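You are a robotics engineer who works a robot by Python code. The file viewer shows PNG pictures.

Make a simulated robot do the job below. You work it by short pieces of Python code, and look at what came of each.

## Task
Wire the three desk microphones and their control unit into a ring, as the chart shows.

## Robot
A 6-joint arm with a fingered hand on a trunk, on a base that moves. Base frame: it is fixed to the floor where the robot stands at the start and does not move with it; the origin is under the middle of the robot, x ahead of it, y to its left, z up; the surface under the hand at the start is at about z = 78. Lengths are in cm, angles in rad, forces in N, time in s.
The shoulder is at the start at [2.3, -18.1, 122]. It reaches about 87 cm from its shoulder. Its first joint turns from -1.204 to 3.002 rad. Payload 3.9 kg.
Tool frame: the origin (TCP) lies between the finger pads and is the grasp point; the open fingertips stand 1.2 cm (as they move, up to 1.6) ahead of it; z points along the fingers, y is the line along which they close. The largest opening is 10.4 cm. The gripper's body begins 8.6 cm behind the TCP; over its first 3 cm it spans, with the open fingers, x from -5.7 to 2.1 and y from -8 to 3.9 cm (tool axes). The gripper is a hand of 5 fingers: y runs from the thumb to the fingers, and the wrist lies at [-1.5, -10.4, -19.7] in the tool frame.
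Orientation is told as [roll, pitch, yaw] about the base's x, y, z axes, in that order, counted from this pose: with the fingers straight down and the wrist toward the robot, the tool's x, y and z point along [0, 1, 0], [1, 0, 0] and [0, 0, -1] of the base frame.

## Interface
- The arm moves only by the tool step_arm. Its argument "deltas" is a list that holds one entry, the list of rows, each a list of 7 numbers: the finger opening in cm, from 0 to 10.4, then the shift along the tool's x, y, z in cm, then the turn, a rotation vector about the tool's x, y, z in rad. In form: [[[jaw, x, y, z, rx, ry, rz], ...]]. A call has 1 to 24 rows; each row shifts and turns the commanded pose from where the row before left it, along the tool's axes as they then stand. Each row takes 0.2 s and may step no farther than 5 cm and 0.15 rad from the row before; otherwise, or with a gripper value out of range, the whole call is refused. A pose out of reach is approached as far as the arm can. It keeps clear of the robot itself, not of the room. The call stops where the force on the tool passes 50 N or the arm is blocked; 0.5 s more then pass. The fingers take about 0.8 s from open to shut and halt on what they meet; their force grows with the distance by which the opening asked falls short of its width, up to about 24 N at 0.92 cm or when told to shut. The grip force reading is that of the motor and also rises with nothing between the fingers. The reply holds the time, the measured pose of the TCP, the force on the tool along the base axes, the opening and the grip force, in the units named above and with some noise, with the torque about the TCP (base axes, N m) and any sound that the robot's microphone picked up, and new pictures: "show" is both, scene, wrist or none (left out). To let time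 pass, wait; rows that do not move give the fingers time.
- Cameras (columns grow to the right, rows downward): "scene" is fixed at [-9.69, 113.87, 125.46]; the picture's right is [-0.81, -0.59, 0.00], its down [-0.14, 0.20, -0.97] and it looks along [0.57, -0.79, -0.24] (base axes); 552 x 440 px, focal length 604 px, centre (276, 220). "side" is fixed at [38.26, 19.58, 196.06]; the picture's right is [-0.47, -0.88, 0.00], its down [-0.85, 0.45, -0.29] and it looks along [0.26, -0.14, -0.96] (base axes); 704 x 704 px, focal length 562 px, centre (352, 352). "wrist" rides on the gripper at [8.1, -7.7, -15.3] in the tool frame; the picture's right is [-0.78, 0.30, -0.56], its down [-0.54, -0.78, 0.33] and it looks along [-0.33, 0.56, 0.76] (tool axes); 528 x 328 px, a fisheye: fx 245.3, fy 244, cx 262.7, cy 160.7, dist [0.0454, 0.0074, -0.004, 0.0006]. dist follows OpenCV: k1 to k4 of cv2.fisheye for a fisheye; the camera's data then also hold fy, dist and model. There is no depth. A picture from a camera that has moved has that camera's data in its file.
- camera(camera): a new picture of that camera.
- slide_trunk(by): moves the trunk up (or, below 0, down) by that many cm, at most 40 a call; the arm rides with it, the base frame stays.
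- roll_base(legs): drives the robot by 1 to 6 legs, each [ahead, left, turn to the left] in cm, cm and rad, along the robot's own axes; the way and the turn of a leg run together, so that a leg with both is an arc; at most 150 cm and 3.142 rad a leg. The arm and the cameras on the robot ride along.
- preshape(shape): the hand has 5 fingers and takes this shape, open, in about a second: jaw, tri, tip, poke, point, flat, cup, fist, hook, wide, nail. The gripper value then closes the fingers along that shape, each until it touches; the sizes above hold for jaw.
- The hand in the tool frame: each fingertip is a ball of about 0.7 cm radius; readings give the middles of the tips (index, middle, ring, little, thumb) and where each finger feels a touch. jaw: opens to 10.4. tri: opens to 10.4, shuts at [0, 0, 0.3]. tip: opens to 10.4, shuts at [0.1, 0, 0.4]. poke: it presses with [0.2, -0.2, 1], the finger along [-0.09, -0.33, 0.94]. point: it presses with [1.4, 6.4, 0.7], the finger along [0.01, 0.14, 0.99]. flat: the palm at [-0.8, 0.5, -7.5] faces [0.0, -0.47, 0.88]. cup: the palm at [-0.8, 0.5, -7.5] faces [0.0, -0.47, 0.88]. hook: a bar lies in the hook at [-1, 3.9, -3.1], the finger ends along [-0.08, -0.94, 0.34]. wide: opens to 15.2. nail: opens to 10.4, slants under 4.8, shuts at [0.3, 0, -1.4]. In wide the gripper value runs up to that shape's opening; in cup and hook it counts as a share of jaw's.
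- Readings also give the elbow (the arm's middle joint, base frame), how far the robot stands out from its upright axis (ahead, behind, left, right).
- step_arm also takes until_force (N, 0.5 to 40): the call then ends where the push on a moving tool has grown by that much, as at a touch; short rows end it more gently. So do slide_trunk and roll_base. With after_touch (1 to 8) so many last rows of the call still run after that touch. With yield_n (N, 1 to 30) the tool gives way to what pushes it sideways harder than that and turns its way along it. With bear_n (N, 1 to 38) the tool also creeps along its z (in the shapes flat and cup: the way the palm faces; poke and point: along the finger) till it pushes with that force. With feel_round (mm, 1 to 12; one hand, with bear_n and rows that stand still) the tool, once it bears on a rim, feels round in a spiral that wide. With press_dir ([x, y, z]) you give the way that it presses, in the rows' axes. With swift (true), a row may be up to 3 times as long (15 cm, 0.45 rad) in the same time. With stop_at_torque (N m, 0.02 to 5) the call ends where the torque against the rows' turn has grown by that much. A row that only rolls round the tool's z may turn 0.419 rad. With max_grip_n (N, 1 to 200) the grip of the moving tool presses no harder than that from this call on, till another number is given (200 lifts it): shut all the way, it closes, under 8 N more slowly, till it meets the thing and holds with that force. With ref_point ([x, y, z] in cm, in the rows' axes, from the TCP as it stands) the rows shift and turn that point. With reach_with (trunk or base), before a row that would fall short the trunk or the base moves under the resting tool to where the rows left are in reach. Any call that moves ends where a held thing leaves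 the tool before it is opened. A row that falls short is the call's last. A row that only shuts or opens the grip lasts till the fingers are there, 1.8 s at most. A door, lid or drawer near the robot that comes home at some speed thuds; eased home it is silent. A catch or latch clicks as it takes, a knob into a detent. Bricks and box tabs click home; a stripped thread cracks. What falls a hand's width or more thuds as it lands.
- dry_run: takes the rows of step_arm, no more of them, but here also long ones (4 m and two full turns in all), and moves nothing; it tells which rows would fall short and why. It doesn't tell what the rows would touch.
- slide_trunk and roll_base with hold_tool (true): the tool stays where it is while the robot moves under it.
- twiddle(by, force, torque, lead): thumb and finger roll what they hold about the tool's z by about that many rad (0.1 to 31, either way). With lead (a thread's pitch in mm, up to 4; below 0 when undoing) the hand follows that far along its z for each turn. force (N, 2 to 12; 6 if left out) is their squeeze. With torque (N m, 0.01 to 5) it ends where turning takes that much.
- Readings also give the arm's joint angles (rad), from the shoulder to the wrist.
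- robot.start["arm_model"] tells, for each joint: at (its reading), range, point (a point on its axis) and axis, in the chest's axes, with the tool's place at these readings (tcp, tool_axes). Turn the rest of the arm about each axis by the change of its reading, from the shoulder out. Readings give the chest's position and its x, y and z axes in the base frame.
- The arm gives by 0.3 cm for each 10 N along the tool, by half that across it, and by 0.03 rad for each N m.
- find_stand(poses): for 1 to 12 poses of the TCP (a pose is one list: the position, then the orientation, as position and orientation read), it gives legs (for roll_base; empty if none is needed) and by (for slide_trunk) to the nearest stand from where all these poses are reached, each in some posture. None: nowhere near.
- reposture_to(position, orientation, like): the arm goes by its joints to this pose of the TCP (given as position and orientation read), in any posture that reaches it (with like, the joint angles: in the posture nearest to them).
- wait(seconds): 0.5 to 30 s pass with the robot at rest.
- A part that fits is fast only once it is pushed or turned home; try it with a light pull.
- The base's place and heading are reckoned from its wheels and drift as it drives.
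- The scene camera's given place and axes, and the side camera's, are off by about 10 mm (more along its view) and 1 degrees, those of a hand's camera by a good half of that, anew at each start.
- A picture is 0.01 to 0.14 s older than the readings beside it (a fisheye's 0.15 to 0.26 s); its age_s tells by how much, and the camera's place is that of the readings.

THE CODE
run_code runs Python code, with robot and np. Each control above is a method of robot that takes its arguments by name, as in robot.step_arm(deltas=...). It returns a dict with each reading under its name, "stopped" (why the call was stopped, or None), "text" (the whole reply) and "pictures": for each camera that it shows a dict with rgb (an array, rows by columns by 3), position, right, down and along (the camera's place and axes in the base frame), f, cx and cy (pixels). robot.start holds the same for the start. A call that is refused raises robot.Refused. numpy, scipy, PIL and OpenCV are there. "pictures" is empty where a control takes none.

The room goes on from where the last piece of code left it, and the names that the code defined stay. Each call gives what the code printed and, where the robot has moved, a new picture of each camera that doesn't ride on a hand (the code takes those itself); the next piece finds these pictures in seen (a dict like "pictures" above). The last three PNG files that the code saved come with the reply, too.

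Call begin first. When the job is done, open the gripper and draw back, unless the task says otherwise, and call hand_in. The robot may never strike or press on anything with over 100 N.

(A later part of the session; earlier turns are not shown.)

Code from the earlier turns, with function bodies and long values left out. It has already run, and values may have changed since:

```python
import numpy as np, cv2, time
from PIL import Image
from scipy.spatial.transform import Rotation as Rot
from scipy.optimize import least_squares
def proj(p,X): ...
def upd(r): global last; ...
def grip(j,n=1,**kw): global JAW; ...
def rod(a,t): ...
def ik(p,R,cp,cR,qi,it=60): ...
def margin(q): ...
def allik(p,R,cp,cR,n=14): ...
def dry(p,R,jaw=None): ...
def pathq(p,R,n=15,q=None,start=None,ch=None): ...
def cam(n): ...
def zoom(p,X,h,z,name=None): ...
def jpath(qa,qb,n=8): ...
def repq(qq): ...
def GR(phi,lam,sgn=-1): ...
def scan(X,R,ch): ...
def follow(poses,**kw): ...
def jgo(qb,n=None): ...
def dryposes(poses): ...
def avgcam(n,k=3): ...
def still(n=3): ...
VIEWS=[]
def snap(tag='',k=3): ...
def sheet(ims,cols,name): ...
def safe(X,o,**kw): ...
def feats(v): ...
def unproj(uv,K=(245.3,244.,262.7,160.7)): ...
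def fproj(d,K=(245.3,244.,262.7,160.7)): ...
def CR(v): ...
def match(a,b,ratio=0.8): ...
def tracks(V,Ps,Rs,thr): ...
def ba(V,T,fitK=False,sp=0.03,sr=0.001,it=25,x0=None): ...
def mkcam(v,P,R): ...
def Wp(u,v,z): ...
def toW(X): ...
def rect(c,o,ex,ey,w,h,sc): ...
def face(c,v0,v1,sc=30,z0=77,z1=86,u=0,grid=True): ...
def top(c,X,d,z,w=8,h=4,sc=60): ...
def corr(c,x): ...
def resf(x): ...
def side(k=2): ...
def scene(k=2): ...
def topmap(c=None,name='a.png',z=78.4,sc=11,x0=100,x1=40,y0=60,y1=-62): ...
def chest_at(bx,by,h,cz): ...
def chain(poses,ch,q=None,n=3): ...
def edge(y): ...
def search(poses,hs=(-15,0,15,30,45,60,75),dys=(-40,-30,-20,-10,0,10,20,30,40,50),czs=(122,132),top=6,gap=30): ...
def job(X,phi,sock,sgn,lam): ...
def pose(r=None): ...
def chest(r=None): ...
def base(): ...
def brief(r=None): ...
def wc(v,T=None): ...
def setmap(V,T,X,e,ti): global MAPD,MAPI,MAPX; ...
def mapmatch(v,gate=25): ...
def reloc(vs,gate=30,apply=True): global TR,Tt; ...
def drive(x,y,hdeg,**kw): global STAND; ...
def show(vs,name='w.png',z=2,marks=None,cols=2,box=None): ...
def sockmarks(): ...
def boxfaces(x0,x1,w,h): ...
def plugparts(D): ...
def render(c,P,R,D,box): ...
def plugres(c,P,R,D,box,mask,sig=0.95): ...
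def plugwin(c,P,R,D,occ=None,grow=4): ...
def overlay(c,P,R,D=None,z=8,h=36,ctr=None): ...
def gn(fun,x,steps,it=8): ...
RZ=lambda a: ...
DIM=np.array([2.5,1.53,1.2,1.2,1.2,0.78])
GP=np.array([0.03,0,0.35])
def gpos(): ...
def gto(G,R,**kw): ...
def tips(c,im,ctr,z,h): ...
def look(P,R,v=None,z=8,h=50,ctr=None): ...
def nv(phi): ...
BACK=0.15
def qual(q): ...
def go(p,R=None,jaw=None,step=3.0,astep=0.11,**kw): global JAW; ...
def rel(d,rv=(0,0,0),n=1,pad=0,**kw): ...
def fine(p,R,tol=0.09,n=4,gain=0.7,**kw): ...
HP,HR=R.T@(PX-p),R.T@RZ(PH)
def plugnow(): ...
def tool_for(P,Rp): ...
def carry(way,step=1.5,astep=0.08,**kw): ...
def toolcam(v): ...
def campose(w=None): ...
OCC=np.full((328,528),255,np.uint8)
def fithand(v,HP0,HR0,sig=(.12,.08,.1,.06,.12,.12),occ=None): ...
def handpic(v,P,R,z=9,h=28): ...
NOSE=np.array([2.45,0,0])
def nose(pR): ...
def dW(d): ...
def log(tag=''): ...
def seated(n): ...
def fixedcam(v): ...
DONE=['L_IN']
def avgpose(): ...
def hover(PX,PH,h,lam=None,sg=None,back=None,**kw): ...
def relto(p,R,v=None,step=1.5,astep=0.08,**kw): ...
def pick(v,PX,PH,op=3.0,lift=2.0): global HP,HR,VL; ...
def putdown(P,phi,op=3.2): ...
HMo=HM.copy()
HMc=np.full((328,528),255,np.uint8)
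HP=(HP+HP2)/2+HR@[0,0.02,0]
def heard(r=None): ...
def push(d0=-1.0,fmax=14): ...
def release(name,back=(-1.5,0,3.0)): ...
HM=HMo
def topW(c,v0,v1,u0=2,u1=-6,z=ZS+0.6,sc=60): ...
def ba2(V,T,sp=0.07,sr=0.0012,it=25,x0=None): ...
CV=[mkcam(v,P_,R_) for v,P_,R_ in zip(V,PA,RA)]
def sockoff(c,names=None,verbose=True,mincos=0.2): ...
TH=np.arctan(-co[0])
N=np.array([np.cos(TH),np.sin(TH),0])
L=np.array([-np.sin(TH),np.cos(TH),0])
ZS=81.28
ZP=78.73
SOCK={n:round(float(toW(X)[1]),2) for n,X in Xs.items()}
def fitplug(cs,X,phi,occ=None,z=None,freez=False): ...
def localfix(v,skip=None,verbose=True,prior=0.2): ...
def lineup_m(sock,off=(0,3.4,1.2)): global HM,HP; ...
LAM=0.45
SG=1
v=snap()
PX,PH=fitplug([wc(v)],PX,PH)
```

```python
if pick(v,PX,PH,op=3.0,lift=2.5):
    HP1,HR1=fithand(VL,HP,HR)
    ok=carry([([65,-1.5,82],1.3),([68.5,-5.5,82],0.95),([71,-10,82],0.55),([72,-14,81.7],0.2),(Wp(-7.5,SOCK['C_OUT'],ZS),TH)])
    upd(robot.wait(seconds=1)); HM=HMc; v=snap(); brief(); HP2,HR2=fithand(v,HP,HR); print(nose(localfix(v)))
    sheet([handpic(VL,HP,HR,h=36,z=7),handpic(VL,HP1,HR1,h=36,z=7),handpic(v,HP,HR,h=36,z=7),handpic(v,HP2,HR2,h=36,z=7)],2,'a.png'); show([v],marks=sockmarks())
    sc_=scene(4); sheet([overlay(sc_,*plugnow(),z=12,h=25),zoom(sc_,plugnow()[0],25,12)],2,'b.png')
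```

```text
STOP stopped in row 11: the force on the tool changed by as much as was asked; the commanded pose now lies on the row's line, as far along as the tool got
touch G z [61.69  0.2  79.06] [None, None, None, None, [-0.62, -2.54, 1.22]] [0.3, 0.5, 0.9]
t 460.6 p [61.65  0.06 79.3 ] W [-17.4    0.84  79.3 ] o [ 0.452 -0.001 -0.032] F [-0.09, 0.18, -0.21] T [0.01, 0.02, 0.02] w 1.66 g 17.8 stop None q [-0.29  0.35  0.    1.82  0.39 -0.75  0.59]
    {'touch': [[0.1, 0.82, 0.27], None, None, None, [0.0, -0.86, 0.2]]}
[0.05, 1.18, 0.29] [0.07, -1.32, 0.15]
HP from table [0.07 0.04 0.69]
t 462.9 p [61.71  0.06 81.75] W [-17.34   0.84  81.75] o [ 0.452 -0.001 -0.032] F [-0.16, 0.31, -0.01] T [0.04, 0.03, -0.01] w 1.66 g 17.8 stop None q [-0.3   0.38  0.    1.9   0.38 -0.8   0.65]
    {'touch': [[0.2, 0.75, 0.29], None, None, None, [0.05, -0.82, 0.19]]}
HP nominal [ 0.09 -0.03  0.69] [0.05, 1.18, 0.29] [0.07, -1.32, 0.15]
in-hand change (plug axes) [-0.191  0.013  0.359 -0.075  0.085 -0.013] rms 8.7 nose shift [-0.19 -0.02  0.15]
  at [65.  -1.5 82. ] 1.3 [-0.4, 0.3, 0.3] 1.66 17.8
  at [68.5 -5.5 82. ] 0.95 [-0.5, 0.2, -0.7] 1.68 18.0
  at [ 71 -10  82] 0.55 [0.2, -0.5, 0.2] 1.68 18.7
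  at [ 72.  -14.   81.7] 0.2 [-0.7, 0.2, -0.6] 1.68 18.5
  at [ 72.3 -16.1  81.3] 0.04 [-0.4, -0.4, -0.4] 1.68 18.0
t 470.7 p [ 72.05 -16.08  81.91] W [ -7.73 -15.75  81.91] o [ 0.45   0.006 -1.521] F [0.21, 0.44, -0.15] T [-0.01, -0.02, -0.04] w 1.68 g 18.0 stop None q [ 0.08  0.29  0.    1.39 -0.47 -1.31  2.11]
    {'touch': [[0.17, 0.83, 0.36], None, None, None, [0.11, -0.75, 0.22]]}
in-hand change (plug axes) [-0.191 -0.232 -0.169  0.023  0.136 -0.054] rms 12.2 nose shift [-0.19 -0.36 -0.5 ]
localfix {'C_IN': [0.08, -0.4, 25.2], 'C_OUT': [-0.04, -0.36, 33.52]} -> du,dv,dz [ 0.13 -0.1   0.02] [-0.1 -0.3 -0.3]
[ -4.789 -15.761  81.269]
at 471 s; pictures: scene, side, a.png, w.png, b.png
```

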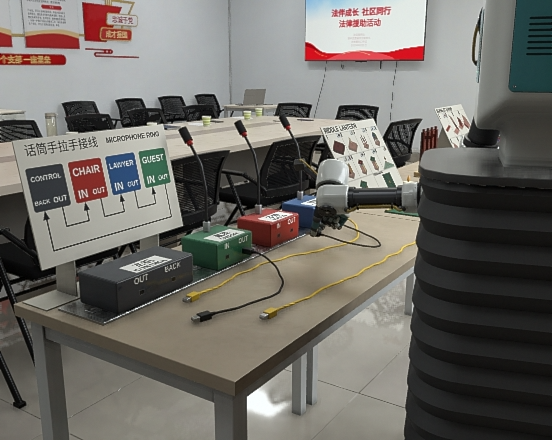

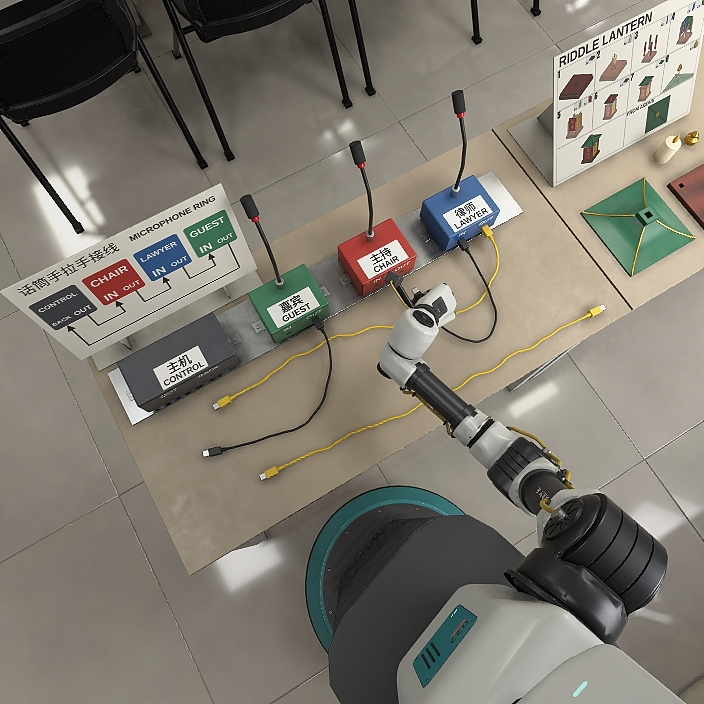

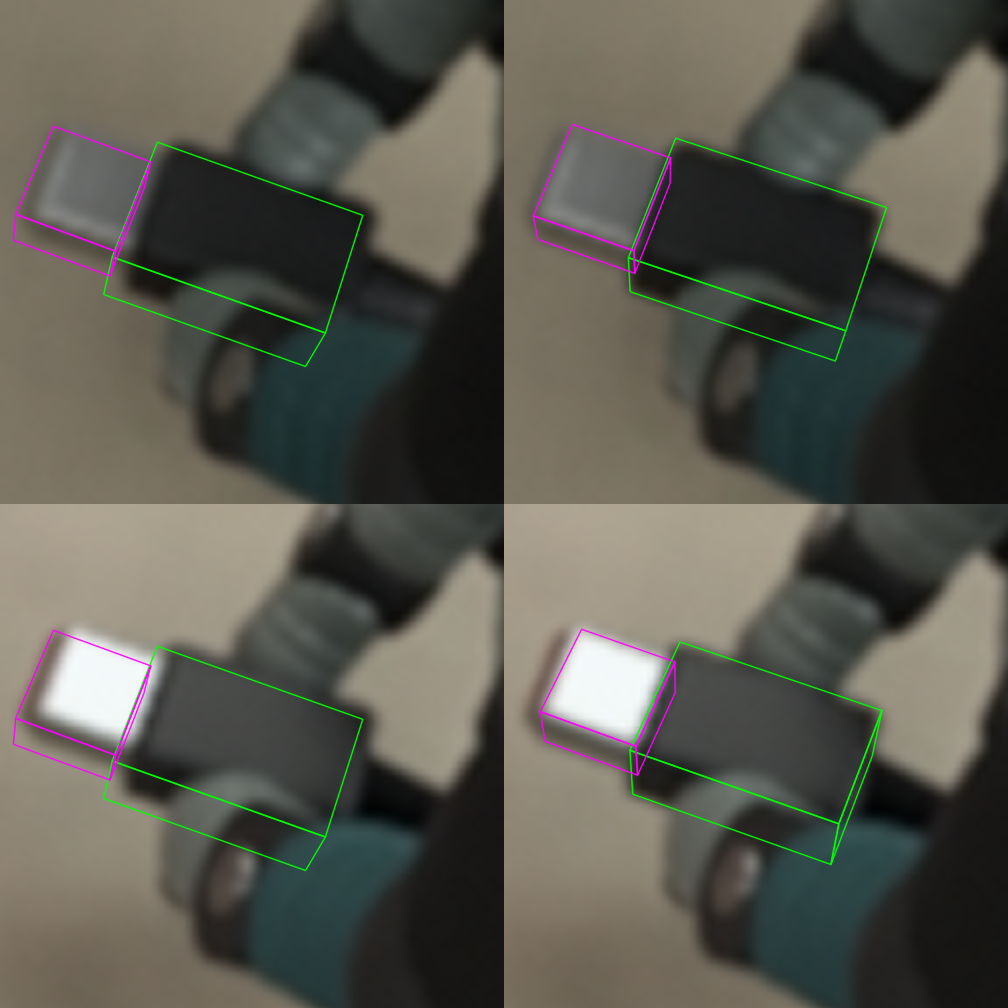

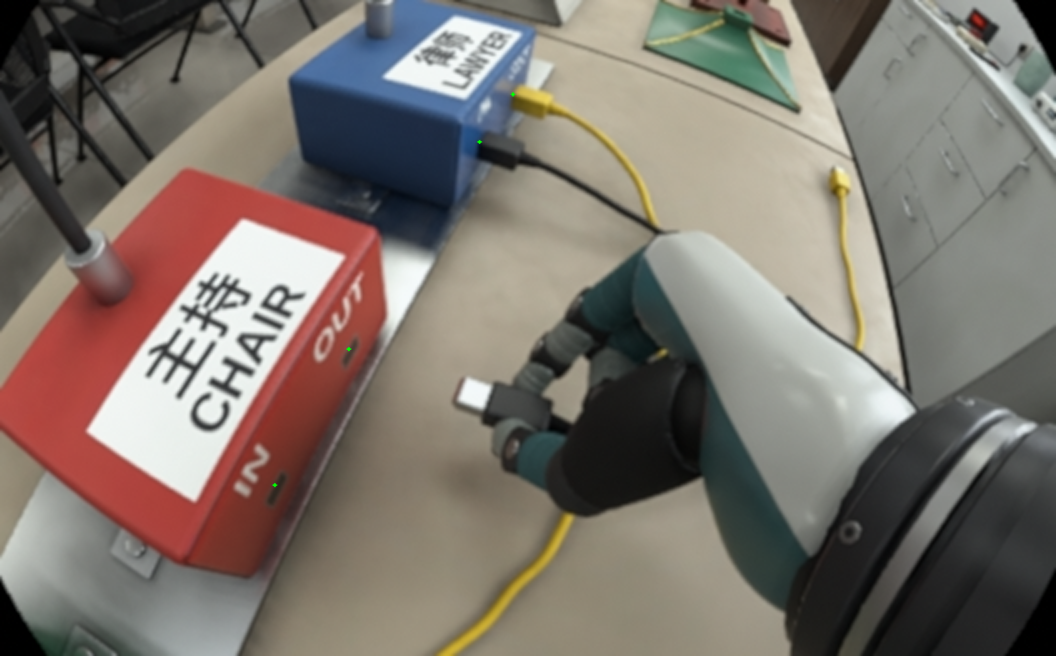

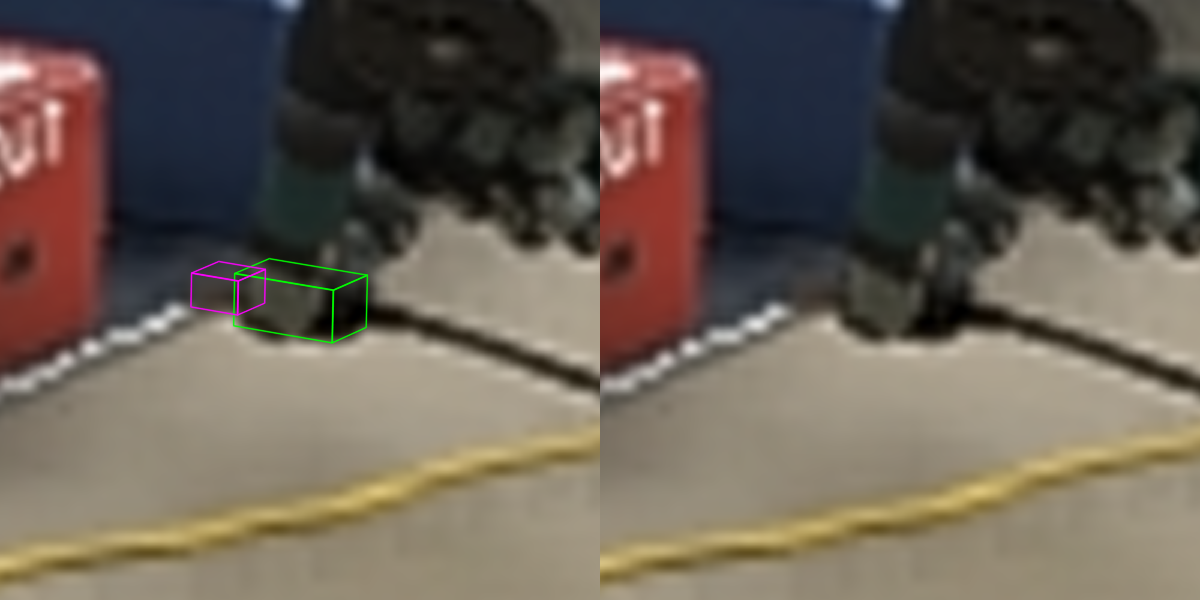

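```python
TIGHT=(.3,.2,.005,.005,.005,.2)
def scenecheck(sock,pR,name='b.png'):
    sc_=scene(5); P,R=pR[0]+pR[1]@HP,pR[1]@HR; im=overlay(sc_,P,R,z=16,h=18); u0=proj(sc_,P)
    for n in SOCK:
        pts=[Wp(0,SOCK[n]+a,ZS+b) for a,b in((.63,.42),(-.63,.42),(-.63,-.42),(.63,-.42))]
        cv2.polylines(im,[np.round((proj(sc_,np.array(pts))-u0+18)*16*16).astype(np.int32)],True,(0,255,255),1,cv2.LINE_AA,4)
    sheet([im,zoom(sc_,P,18,16)],2,name)
def lineup_p(sock):
    global HP,HR,HM
    HM=HMc; v=snap(); HP,HR=fithand(v,HP,HR,TIGHT); pr=localfix(v); n_=nose(pr); Rp=pr[1]@HR; yaw=np.arctan2(Rp[1,0],Rp[0,0])-TH; print(n_,'yaw',round(yaw,3))
    piv=pr[1]@(HP+HR@NOSE); d=dW(np.array([-1.0,SOCK[sock],ZS])-n_)+piv-RZ(-yaw)@piv
    rel(d,rv=[0,0,-yaw],n=4); upd(robot.wait(seconds=1)); v=snap(); brief(); HP,HR=fithand(v,HP,HR,TIGHT); c=wc(v); pr=(campose(v)); print('nose by readings',nose(pr)); 
    scenecheck(sock,pr); Image.fromarray(handpic(v,HP,HR,h=60,z=6)).save('a.png'); show([v],marks=sockmarks()); HM=HMo; return v
v=lineup_p('C_OUT'); reloc([v],apply=False)
```

```text
in-hand change (plug axes) [-0.193 -0.157 -0.001  0.017  0.118 -0.047] rms 15.7 nose shift [-0.19 -0.27 -0.29]
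localfix {'C_IN': [0.08, -0.4, 24.86], 'C_OUT': [-0.04, -0.37, 32.54]} -> du,dv,dz [ 0.13 -0.1   0.03] [-0.1 -0.3 -0.3]
[ -5.003 -16.031  80.984] yaw -0.04
t 474.0 p [ 75.92 -15.73  81.97] W [ -3.85 -15.58  81.97] o [ 0.451  0.001 -1.489] F [-0.21, -0.05, 0.04] T [0.05, 0.02, -0.01] w 1.68 g 18.4 stop None q [ 0.21  0.29  0.    1.23 -0.48 -1.24  2.08]
    {'touch': [[0.12, 0.76, 0.31], None, None, None, [0.03, -0.83, 0.2]]}
in-hand change (plug axes) [-0.     0.002 -0.001  0.003  0.003 -0.001] rms 14.9 nose shift [-0.    0.   -0.01]
nose by readings [ -1.195 -15.733  81.206]
reloc n [14] near [7] med 0.31 d [ 0.254 -0.064 -0.002] [-0.2 -0.4 -3.6]
at 474 s; pictures: scene, side, b.png, a.png, w.png
```

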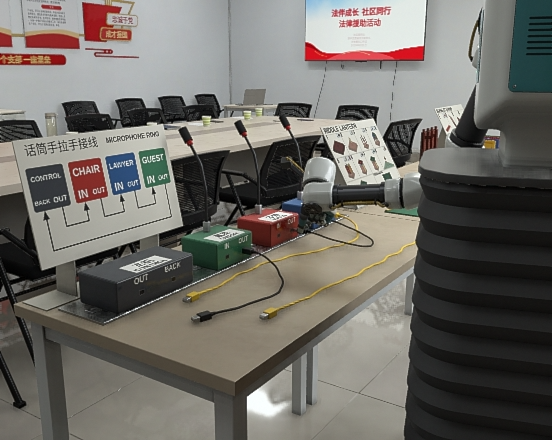

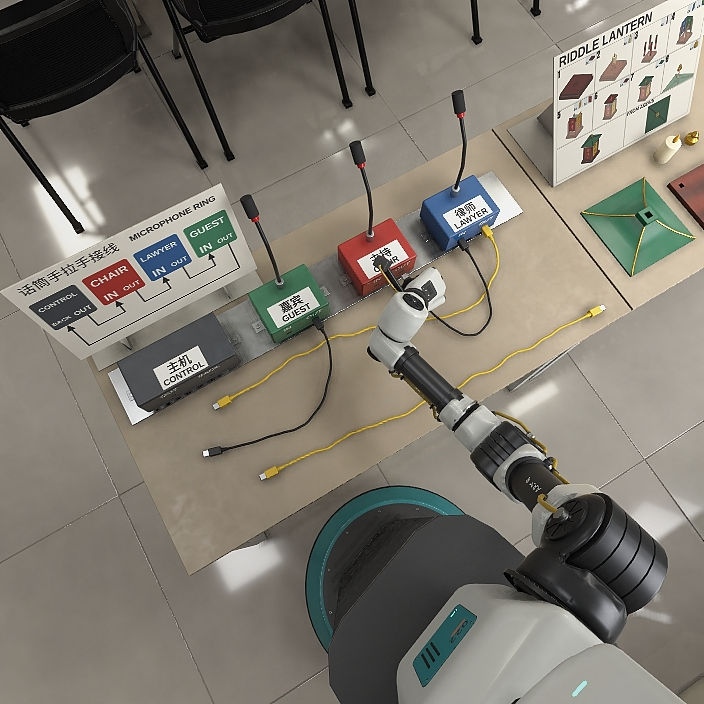

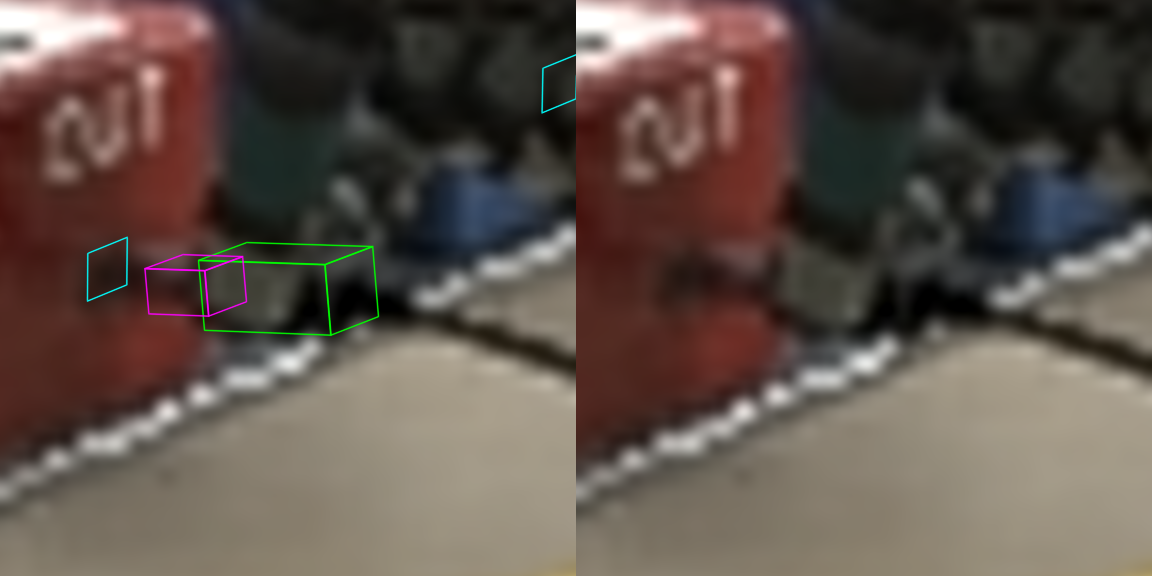

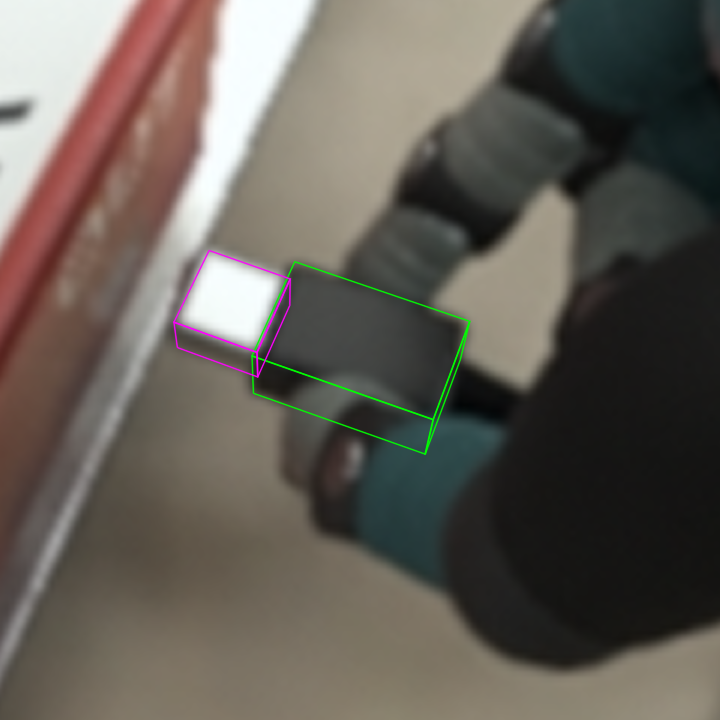

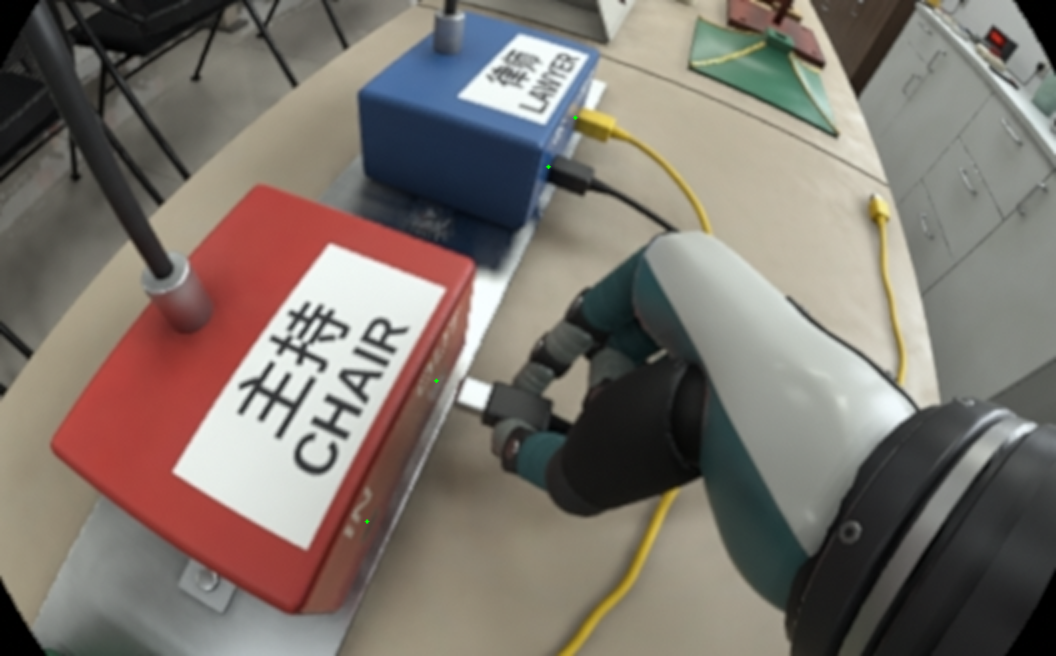

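```python
def nominal():
    HR=GR(0,LAM,SG).T; return GP+HR@[BACK+0.05,0,-0.28]+[0,-0.03,0],HR
def fit3(v,HP0,HR0):
    c=toolcam(v); x=np.zeros(3); mk=lambda x:(HP0+HR0@[x[0],x[1],0],HR0@RZ(x[2]))
    for rep in range(3):
        w=plugwin(c,*mk(x),DIM,OCC,3); x,r=gn(lambda x:plugres(c,*mk(x),DIM,*w),x,np.array([.03,.03,.02])*(2 if rep==0 else 1),6)
    print('in-hand',x.round(3),'rms %.1f'%r.std(),'nose side %.2f'%(x[1]+2.45*x[2])); return mk(x)
fit3(VL,*nominal())
HP,HR=fit3(v,*nominal()); print(nose(campose(v)))
def lineup_p(sock,du=-1.0):
    global HP,HR,HM
    HM=HMc; v=snap(); HP,HR=fit3(v,*nominal()); pr=localfix(v); n_=nose(pr); Rp=pr[1]@HR; yaw=np.arctan2(Rp[1,0],Rp[0,0])-TH; print(n_,'yaw',round(yaw,3)); yaw*=0.7
    piv=pr[1]@(HP+HR@NOSE); d=dW(np.array([du,SOCK[sock],ZS])-n_)+piv-RZ(-yaw)@piv
    rel(d,rv=[0,0,-yaw],n=4); upd(robot.wait(seconds=1)); v=snap(); brief(); HP,HR=fit3(v,*nominal()); pr=(campose(v)); print('nose by readings',nose(pr)); 
    scenecheck(sock,pr); Image.fromarray(handpic(v,HP,HR,h=60,z=6)).save('a.png'); HM=HMo; return v
rel(dW([-5,0,-0.25]),n=4); v=lineup_p('C_OUT')
```

```text
in-hand [-0.155 -0.145  0.024] rms 9.0 nose side -0.09
in-hand [-0.145 -0.16   0.003] rms 17.7 nose side -0.15
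[ -1.13  -15.614  81.506]
in-hand [-0.149 -0.163  0.002] rms 13.4 nose side -0.16
localfix {'C_IN': [-0.17, -0.41, 28.95], 'C_OUT': [-0.33, -0.36, 36.11]} -> du,dv,dz [ 0.2   0.13 -0.06] [ 0.5 -0.3 -0.2]
[ -6.035 -15.753  81.237] yaw 0.037
t 478.6 p [ 76.06 -15.84  81.98] W [ -3.71 -15.69  81.98] o [ 0.446  0.002 -1.509] F [0.05, -0.07, 0.08] T [0.02, 0.03, 0.04] w 1.68 g 18.0 stop None q [ 0.22  0.29  0.    1.22 -0.48 -1.25  2.09]
    {'touch': [[0.07, 0.78, 0.26], None, None, None, [0.07, -0.82, 0.18]]}
in-hand [-0.14  -0.156  0.005] rms 17.7 nose side -0.14
nose by readings [ -0.979 -15.572  81.442]
at 479 s; pictures: scene, side, b.png, a.png
```

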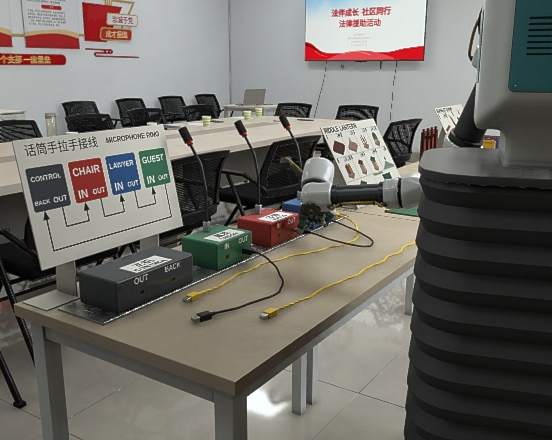

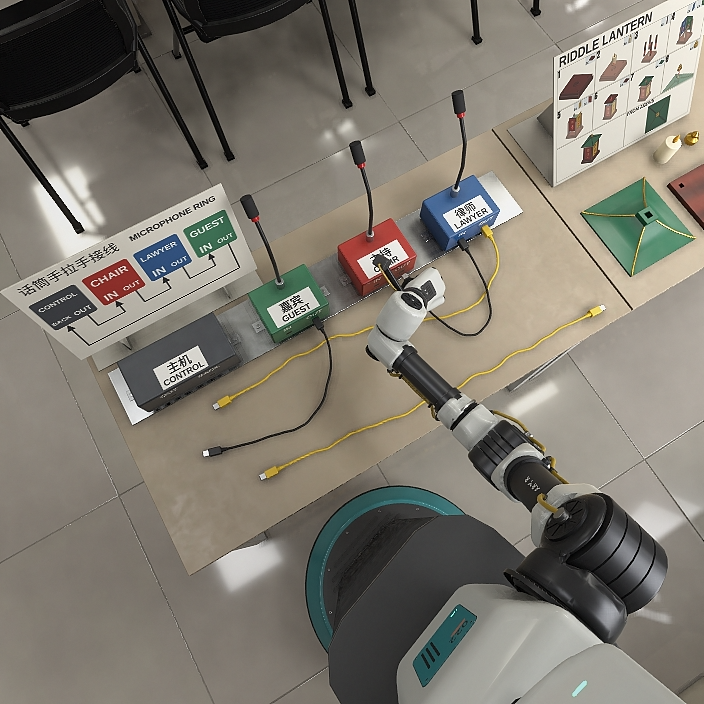

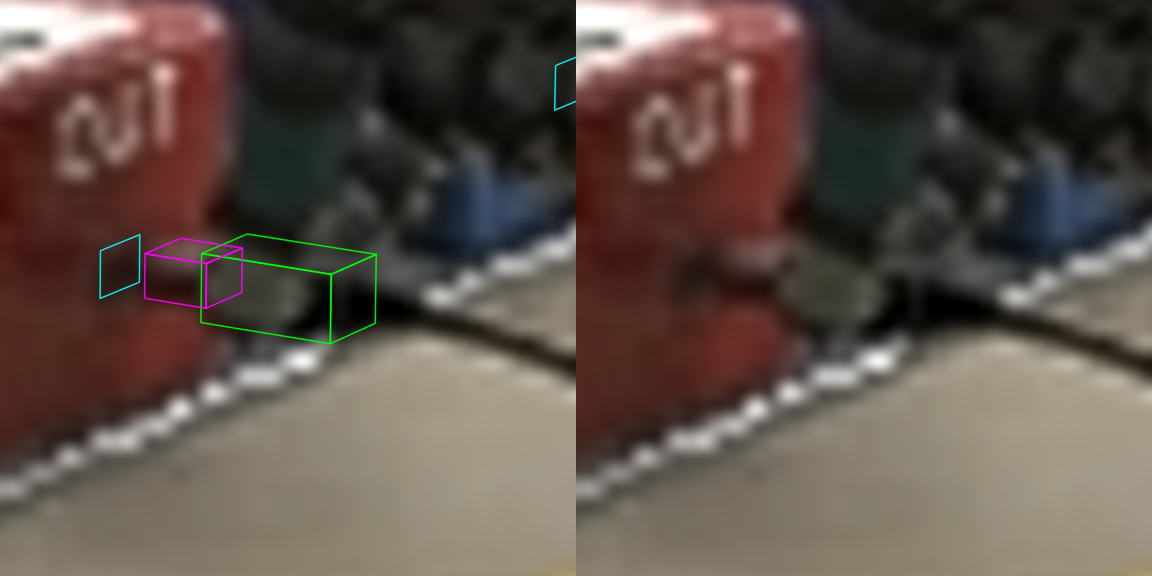

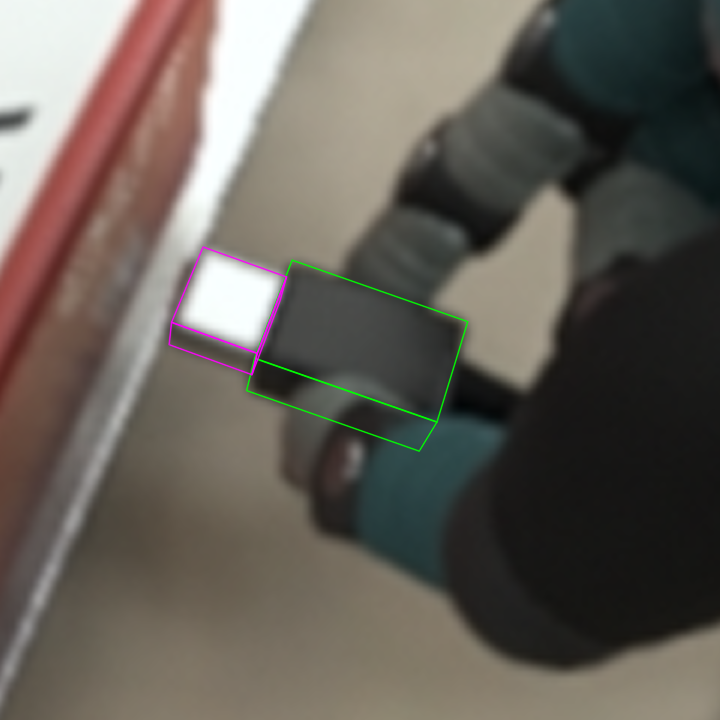

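```python
ZT=85.29; CEN={'L':-34.55,'C':-12.57,'G':9.36,'K':35.3}; TSC=16
def toprect(c,b,mask=None):
    o=Wp(6.3,CEN[b]+5.8,ZT); im=rect(c,o,-L,-N,11.6,5.8,TSC).astype(np.float32).min(2)
    if mask is None: return im
    m=rect(dict(c,rgb=cv2.erode(mask,np.ones((5,5),np.uint8),borderValue=0,borderType=cv2.BORDER_CONSTANT)),o,-L,-N,11.6,5.8,TSC)>250; return im,m
TEX={}
for b in CEN:
    cand=[]
    for c in CV:
        im,m=toprect(c,b,HMo); d=c['position']-Wp(3,CEN[b],ZT); q=d[2]/np.linalg.norm(d)**2
        if m.mean()>0.97: cand.append((q,im))
    cand.sort(key=lambda x:-x[0]); print(b,[round(q*100,1) for q,_ in cand[:5]])
    cand=cand[:4]; TEX[b]=sum(q**3*(im-im.mean())/im.std() for q,im in cand)/sum(q**3 for q,_ in cand)
def labelfix(v,mask=None,verbose=True):
    mask=HMc if mask is None else mask; c=wc(v); use=[]
    for b in CEN:
        im,m=toprect(c,b,mask); dist=np.linalg.norm(c['position']-Wp(3,CEN[b],ZT))
        if m.mean()>0.5 and dist<40: use.append((b,cv2.erode(m.astype(np.uint8),np.ones((9,9),np.uint8))>0,(18/dist)**2))
    cc=lambda x:mkcam(v,c['position']+x[:3],Rot.from_rotvec(x[3:]).as_matrix()@CR(c))
    def rs(x,sg):
        out=[]
        for b,m,w in use:
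            a=cv2.GaussianBlur(toprect(cc(x),b),(0,0),sg*1.25)[m][::3]; t=cv2.GaussianBlur(TEX[b],(0,0),sg)[m][::3]
            out.append(w*1.2*((a-a.mean())/a.std()-(t-t.mean())/t.std()))
        return np.concatenate(out+[x[:3]/0.3,x[3:]/0.0015]).astype(float)
    x=np.zeros(6); st=np.array([.02]*3+[.001]*3)
    for sg in(5,5,3,3,2,2,2):
        r=rs(x,sg); J=np.stack([(rs(x+st*e,sg)-rs(x-st*e,sg))/2 for e in np.eye(6)],1); x=x-np.linalg.lstsq(J,r,rcond=None)[0]*st
    if verbose: print('labelfix',[u[0] for u in use],'du,dv,dz',np.array([x[:3]@N,x[:3]@L,x[2]]).round(2),(x[3:]*1e3).round(1),'rms %.2f'%r.std())
    c2=cc(x); tc=toolcam(v); R=CR(c2)@CR(tc).T; return c2['position']-R@tc['position'],R
sheet([np.repeat(np.clip(TEX[b]*70+128,0,255).astype(np.uint8)[...,None],3,2) for b in CEN],2,'c.png')
HM=HMc
for w in VIEWS[-5:]:
    print(nose(labelfix(w)),nose(localfix(w)))
HM=HMo
```

```text
L [np.float64(4.7), np.float64(2.7), np.float64(2.1), np.float64(1.5), np.float64(1.4)]
C [np.float64(1.8), np.float64(1.6), np.float64(1.6), np.float64(1.5), np.float64(1.4)]
G [np.float64(2.1), np.float64(1.4), np.float64(1.1), np.float64(1.0), np.float64(0.7)]
K [np.float64(2.0), np.float64(2.0), np.float64(1.7), np.float64(1.6), np.float64(1.5)]
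labelfix ['L', 'C'] du,dv,dz [ 0.13 -0.08  0.07] [ 1.2 -0.8 -0.3] rms 0.13
localfix {'C_IN': [0.08, -0.4, 25.2], 'C_OUT': [-0.04, -0.36, 33.52]} -> du,dv,dz [ 0.13 -0.1   0.02] [-0.1 -0.3 -0.3]
[ -4.918 -15.859  81.309] [ -4.928 -15.906  81.268]
labelfix ['L', 'C'] du,dv,dz [ 0.13 -0.08  0.08] [ 1.3 -0.7 -0.4] rms 0.13
localfix {'C_IN': [0.08, -0.4, 24.86], 'C_OUT': [-0.04, -0.37, 32.54]} -> du,dv,dz [ 0.13 -0.1   0.03] [-0.1 -0.3 -0.3]
[ -4.918 -15.858  81.313] [ -4.929 -15.907  81.276]
labelfix ['L', 'C'] du,dv,dz [ 0.16 -0.07  0.01] [ 2.6 -1.2 -0.7] rms 0.20
localfix {} -> du,dv,dz [0. 0. 0.] [0. 0. 0.]
[ -0.945 -15.632  81.495] [ -1.125 -15.605  81.506]
labelfix ['L', 'C'] du,dv,dz [ 0.21  0.11 -0.03] [ 3.8 -0.9 -0.8] rms 0.12
localfix {'C_IN': [-0.17, -0.41, 28.95], 'C_OUT': [-0.33, -0.36, 36.11]} -> du,dv,dz [ 0.2   0.13 -0.06] [ 0.5 -0.3 -0.2]
[ -6.005 -15.691  81.247] [ -6.026 -15.738  81.237]
labelfix ['L', 'C'] du,dv,dz [ 0.1  -0.18 -0.03] [ 2.  -1.  -2.3] rms 0.20
localfix {} -> du,dv,dz [0. 0. 0.] [0. 0. 0.]
[ -0.882 -15.724  81.398] [ -0.979 -15.572  81.442]
at 479 s; pictures: c.png
```

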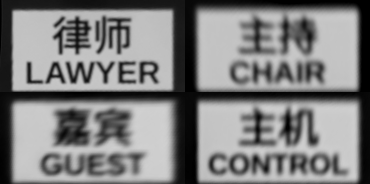

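```python
rel(dW([0,-0.04,-0.13]))
def fixedcam(v):
    p,R=labelfix(v,HMo) if SG>0 else localfix(v); tc=toolcam(v); return mkcam(v,p+R@tc['position'],R@CR(tc))
if push(-0.9): release('C_OUT',back=(-3.0,0,3.5))
```

```text
near nose [ -0.47 -15.62  81.31] F [ 0.1 -0.1  0. ] T [-0.02, 0.02, -0.03] g 17.7 w 1.68 tips [0.05, 1.18, 0.29] [0.11, -1.31, 0.14]  touch [0, 4]
0 nose [ -0.12 -15.67  81.4 ] F [-0.1 -0.1 -0.2] T [0.01, -0.02, 0.01] g 17.7 w 1.68 tips [0.05, 1.18, 0.29] [0.11, -1.31, 0.14]  touch [0, 4]
1 nose [ -0.07 -15.67  81.14] F [-0.3 -0.3 -0.3] T [-0.01, 0.05, 0.03] g 17.9 w 1.67 tips [0.05, 1.18, 0.29] [0.11, -1.31, 0.14]  touch [0, 4]
2 nose [ -0.07 -15.74  81.21] F [-1.  -0.2 -0.3] T [0.02, 0.0, -0.03] g 18.3 w 1.67 tips [0.05, 1.18, 0.29] [0.12, -1.21, 0.18]  touch [0, 4]
3 nose [  0.15 -15.78  81.28] F [-2.2 -0.6 -0. ] T [-0.05, 0.02, -0.01] g 18.2 w 1.67 tips [0.12, 1.28, 0.24] [0.03, -1.11, 0.23]  touch [0, 4]
4 nose [  0.23 -15.82  81.28] F [-3.2 -0.7  0.2] T [0.01, -0.01, 0.01] g 17.6 w 1.51 tips [0.12, 1.28, 0.24] [0.03, -1.11, 0.23]  touch [0, 4]
5 nose [  0.44 -15.67  81.22] F [-3.3 -0.4  0.4] T [-0.04, 0.0, 0.01] g 18.1 w 1.51 tips [0.01, 1.32, 0.3] [0.03, -1.11, 0.23]  touch [0, 4]
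6 nose [  0.56 -15.77  81.3 ] F [-4.2 -0.   0.6] T [0.02, 0.03, 0.01] g 18.4 w 1.51 tips [0.06, 1.37, 0.24] [0.03, -1.11, 0.23]  touch [0, 4]
7 nose [  0.63 -15.72  81.28] F [-6.1 -0.3  1. ] T [0.0, 0.01, 0.0] g 18.4 w 1.51 tips [-0.03, 1.34, 0.33] [0.03, -1.11, 0.23]  touch [0, 4]
8 nose [  0.63 -15.73  81.28] F [-7.4 -0.4  0.9] T [-0.03, 0.03, -0.02] g 18.5 w 1.52 tips [0.06, 1.29, 0.28] [-0.11, -1.17, 0.16]  touch [0, 4]
9 nose [  0.67 -15.78  81.28] F [-9.5 -0.   1. ] T [0.0, 0.04, 0.01] g 17.8 w 1.69 tips [0.06, 1.29, 0.28] [0.06, -1.2, 0.1]  touch [0, 4]
10 nose [  0.8  -15.89  81.32] F [-10.9   0.1   0.9] T [-0.01, 0.03, 0.02] g 17.8 w 1.69 tips [0.06, 1.29, 0.28] [0.0, -1.14, 0.07]  touch [0, 4]
11 nose [  0.8  -15.73  81.28] F [-13.3  -0.2   1.2] T [-0.02, -0.01, 0.0] g 18.2 w 1.68 tips [0.06, 1.29, 0.28] [0.0, -1.14, 0.07]  touch [0, 4]
12 nose [  1.22 -15.72  81.18] F [-13.2  -0.1   1.3] T [0.02, 0.02, -0.02] g 18.1 w 1.68 tips [0.06, 1.29, 0.28] [0.1, -1.15, 0.19] ['heard: snap'] touch [0, 4]
HEARD ['heard: snap'] depth 1.5
home nose [  1.22 -15.71  81.2 ] F [-11.9   1.1   0. ] T [-0.01, 0.02, -0.01] g 17.6 w 1.68 tips [0.11, 1.23, 0.27] [0.11, -1.31, 0.25]  touch [0, 4]
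ease nose [  1.09 -15.65  81.17] F [-8.   0.7  0. ] T [0.01, 0.01, 0.01] g 18.2 w 1.64 tips [0.11, 1.23, 0.27] [0.11, -1.31, 0.25]  touch [0, 4]
ease nose [  1.01 -15.73  81.35] F [-3.1  0.7 -1.3] T [-0.05, -0.02, 0.01] g 18.2 w 1.59 tips [0.1, 1.26, 0.29] [0.21, -1.22, 0.14]  touch [0, 4]
ease nose [  1.   -15.72  81.35] F [-1.7  0.6 -0.9] T [0.0, 0.0, 0.03] g 17.4 w 1.56 tips [0.1, 1.26, 0.29] [0.21, -1.22, 0.14]  touch [0, 4]
ease nose [  0.99 -15.72  81.38] F [-0.5  0.7 -2.3] T [-0.03, 0.03, 0.0] g 17.4 w 1.5 tips [0.1, 1.26, 0.29] [0.21, -1.22, 0.14]  touch [0, 4]
ease nose [  1.04 -15.66  81.25] F [ 2.5  0.4 -1.8] T [-0.03, -0.01, 0.02] g 18.1 w 1.59 tips [0.1, 1.26, 0.29] [0.21, -1.22, 0.14]  touch [0, 4]
rest nose [  1.03 -15.66  81.25] F [ 2.7  0.1 -2.2] T [0.02, -0.01, 0.02] g 18.0 w 1.55 tips [0.1, 1.26, 0.29] [0.21, -1.22, 0.14]  touch [0, 4]
open nose [  0.89 -15.74  81.45] F [ 0.8  0.1 -0.5] T [-0.03, 0.05, -0.03] g 0.0 w 2.99 tips [0.02, 2.37, 0.41] [0.02, -2.4, 0.25]  touch []
t 503.1 p [ 74.85 -15.79  85.41] W [ -4.92 -15.59  85.41] o [ 0.448  0.004 -1.51 ] F [-0.32, -0.35, 0.23] T [-0.01, 0.06, 0.02] w 2.99 g 0.0 stop None q [ 0.17  0.31  0.    1.39 -0.44 -1.37  2.04]
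labelfix ['L', 'C'] du,dv,dz [ 0.18 -0.04 -0.12] [ 2.2 -0.6 -1. ] rms 0.16
at 503 s; pictures: scene, side, a.png
```

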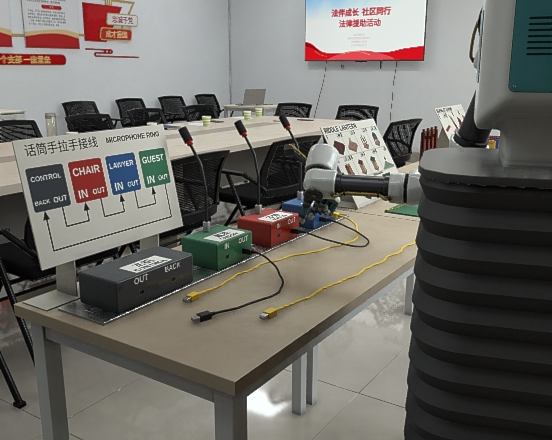

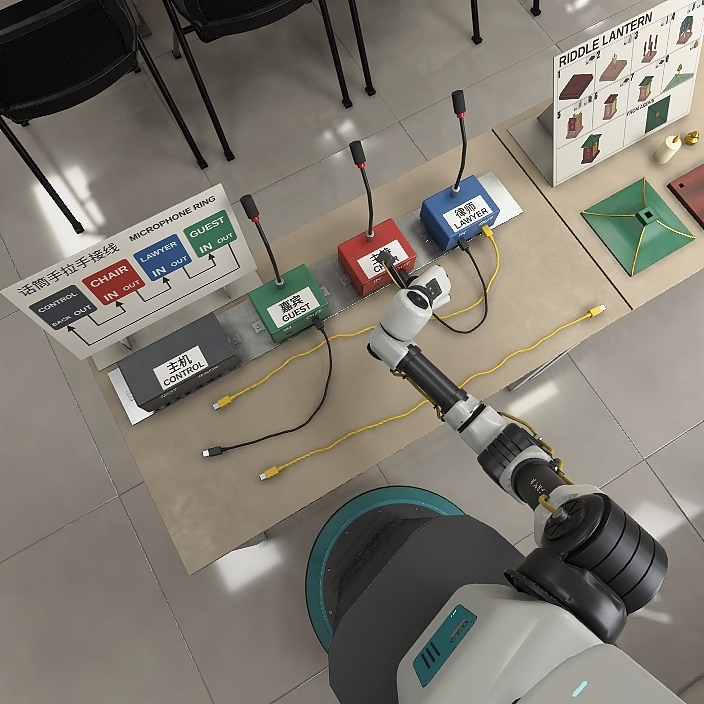

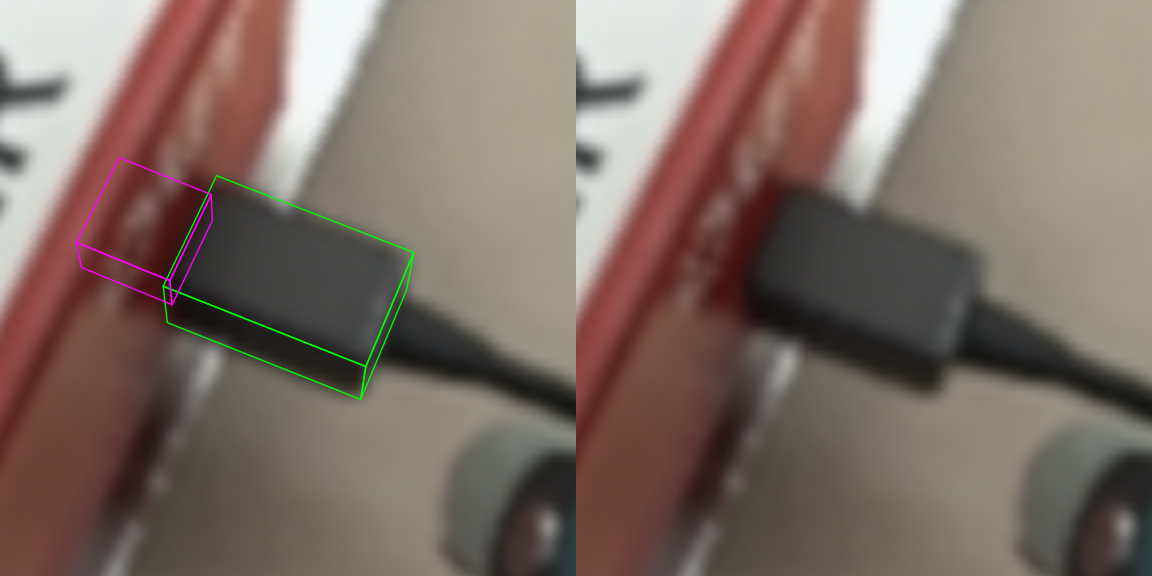

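```python
rel(dW([-4,0,5]),n=4); safe([66,-12,92],GR(0.8,0.3,1)); safe([64,-8,93],[0,-0.4,-0.2])
drive(14.1,44.5,20)
safe([66,16,92],[0,-0.4,-0.3]); v=snap(); reloc([v]); sockoff(wc(v),['G_IN','K_BACK']); print(base()); labelfix(v,HMo)
PX,PH=np.array([71.9,31.3,ZP]),1.57; LAM=0.45; SG=1; grip(2.6,2)
gto([69,27,89],GR(PH,LAM,SG)); print(hover(PX-[0.8,0,0],PH,5,back=2.5,until_force=5)); v=snap(); brief(); PX,PH=fitplug([wc(v)],PX,PH); print(toW(PX))
Image.fromarray(look(PX,RZ(PH))).save('a.png'); show([v])
```

```text
base [14.788 45.004  0.346]
t 511.4 p [63.39 22.56 93.02] W [-14.66  23.24  93.02] o [ 0.001 -0.402 -0.214] F [-0.2, -0.1, -0.6] T [0.02, 0.01, -0.02] w 2.99 g 0.1 stop None q [-0.36  0.33  0.    2.09 -0.47 -0.95  0.93]
reloc n [177] near [66] med 0.07 d [ 0.357  0.03  -0.076] [-0.2  0.1  1.6]
    G_IN dv 0.024 dz 0.052 snr 31 dist 35 cos 0.62
    K_BACK dv -0.005 dz 0.019 snr 18 dist 31 cos 0.70
[15.087 44.92   0.347]
labelfix ['G', 'K'] du,dv,dz [ 0.06 -0.04 -0.06] [ 0.9  0.2 -0.4] rms 0.04
True
t 520.3 p [70.96 28.51 84.  ] W [-6.83 28.84 84.  ] o [ 0.449 -0.006 -0.003] F [0.12, 0.02, -0.13] T [0.01, -0.01, 0.0] w 2.59 g 0.0 stop None q [-0.02  0.49  0.    1.67  0.6  -0.87  0.5 ]
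plug [71.812 31.309  1.644 78.73 ] rms 7.7
[-5.849 31.602 78.73 ]
at 520 s; pictures: scene, side, a.png, w.png
```

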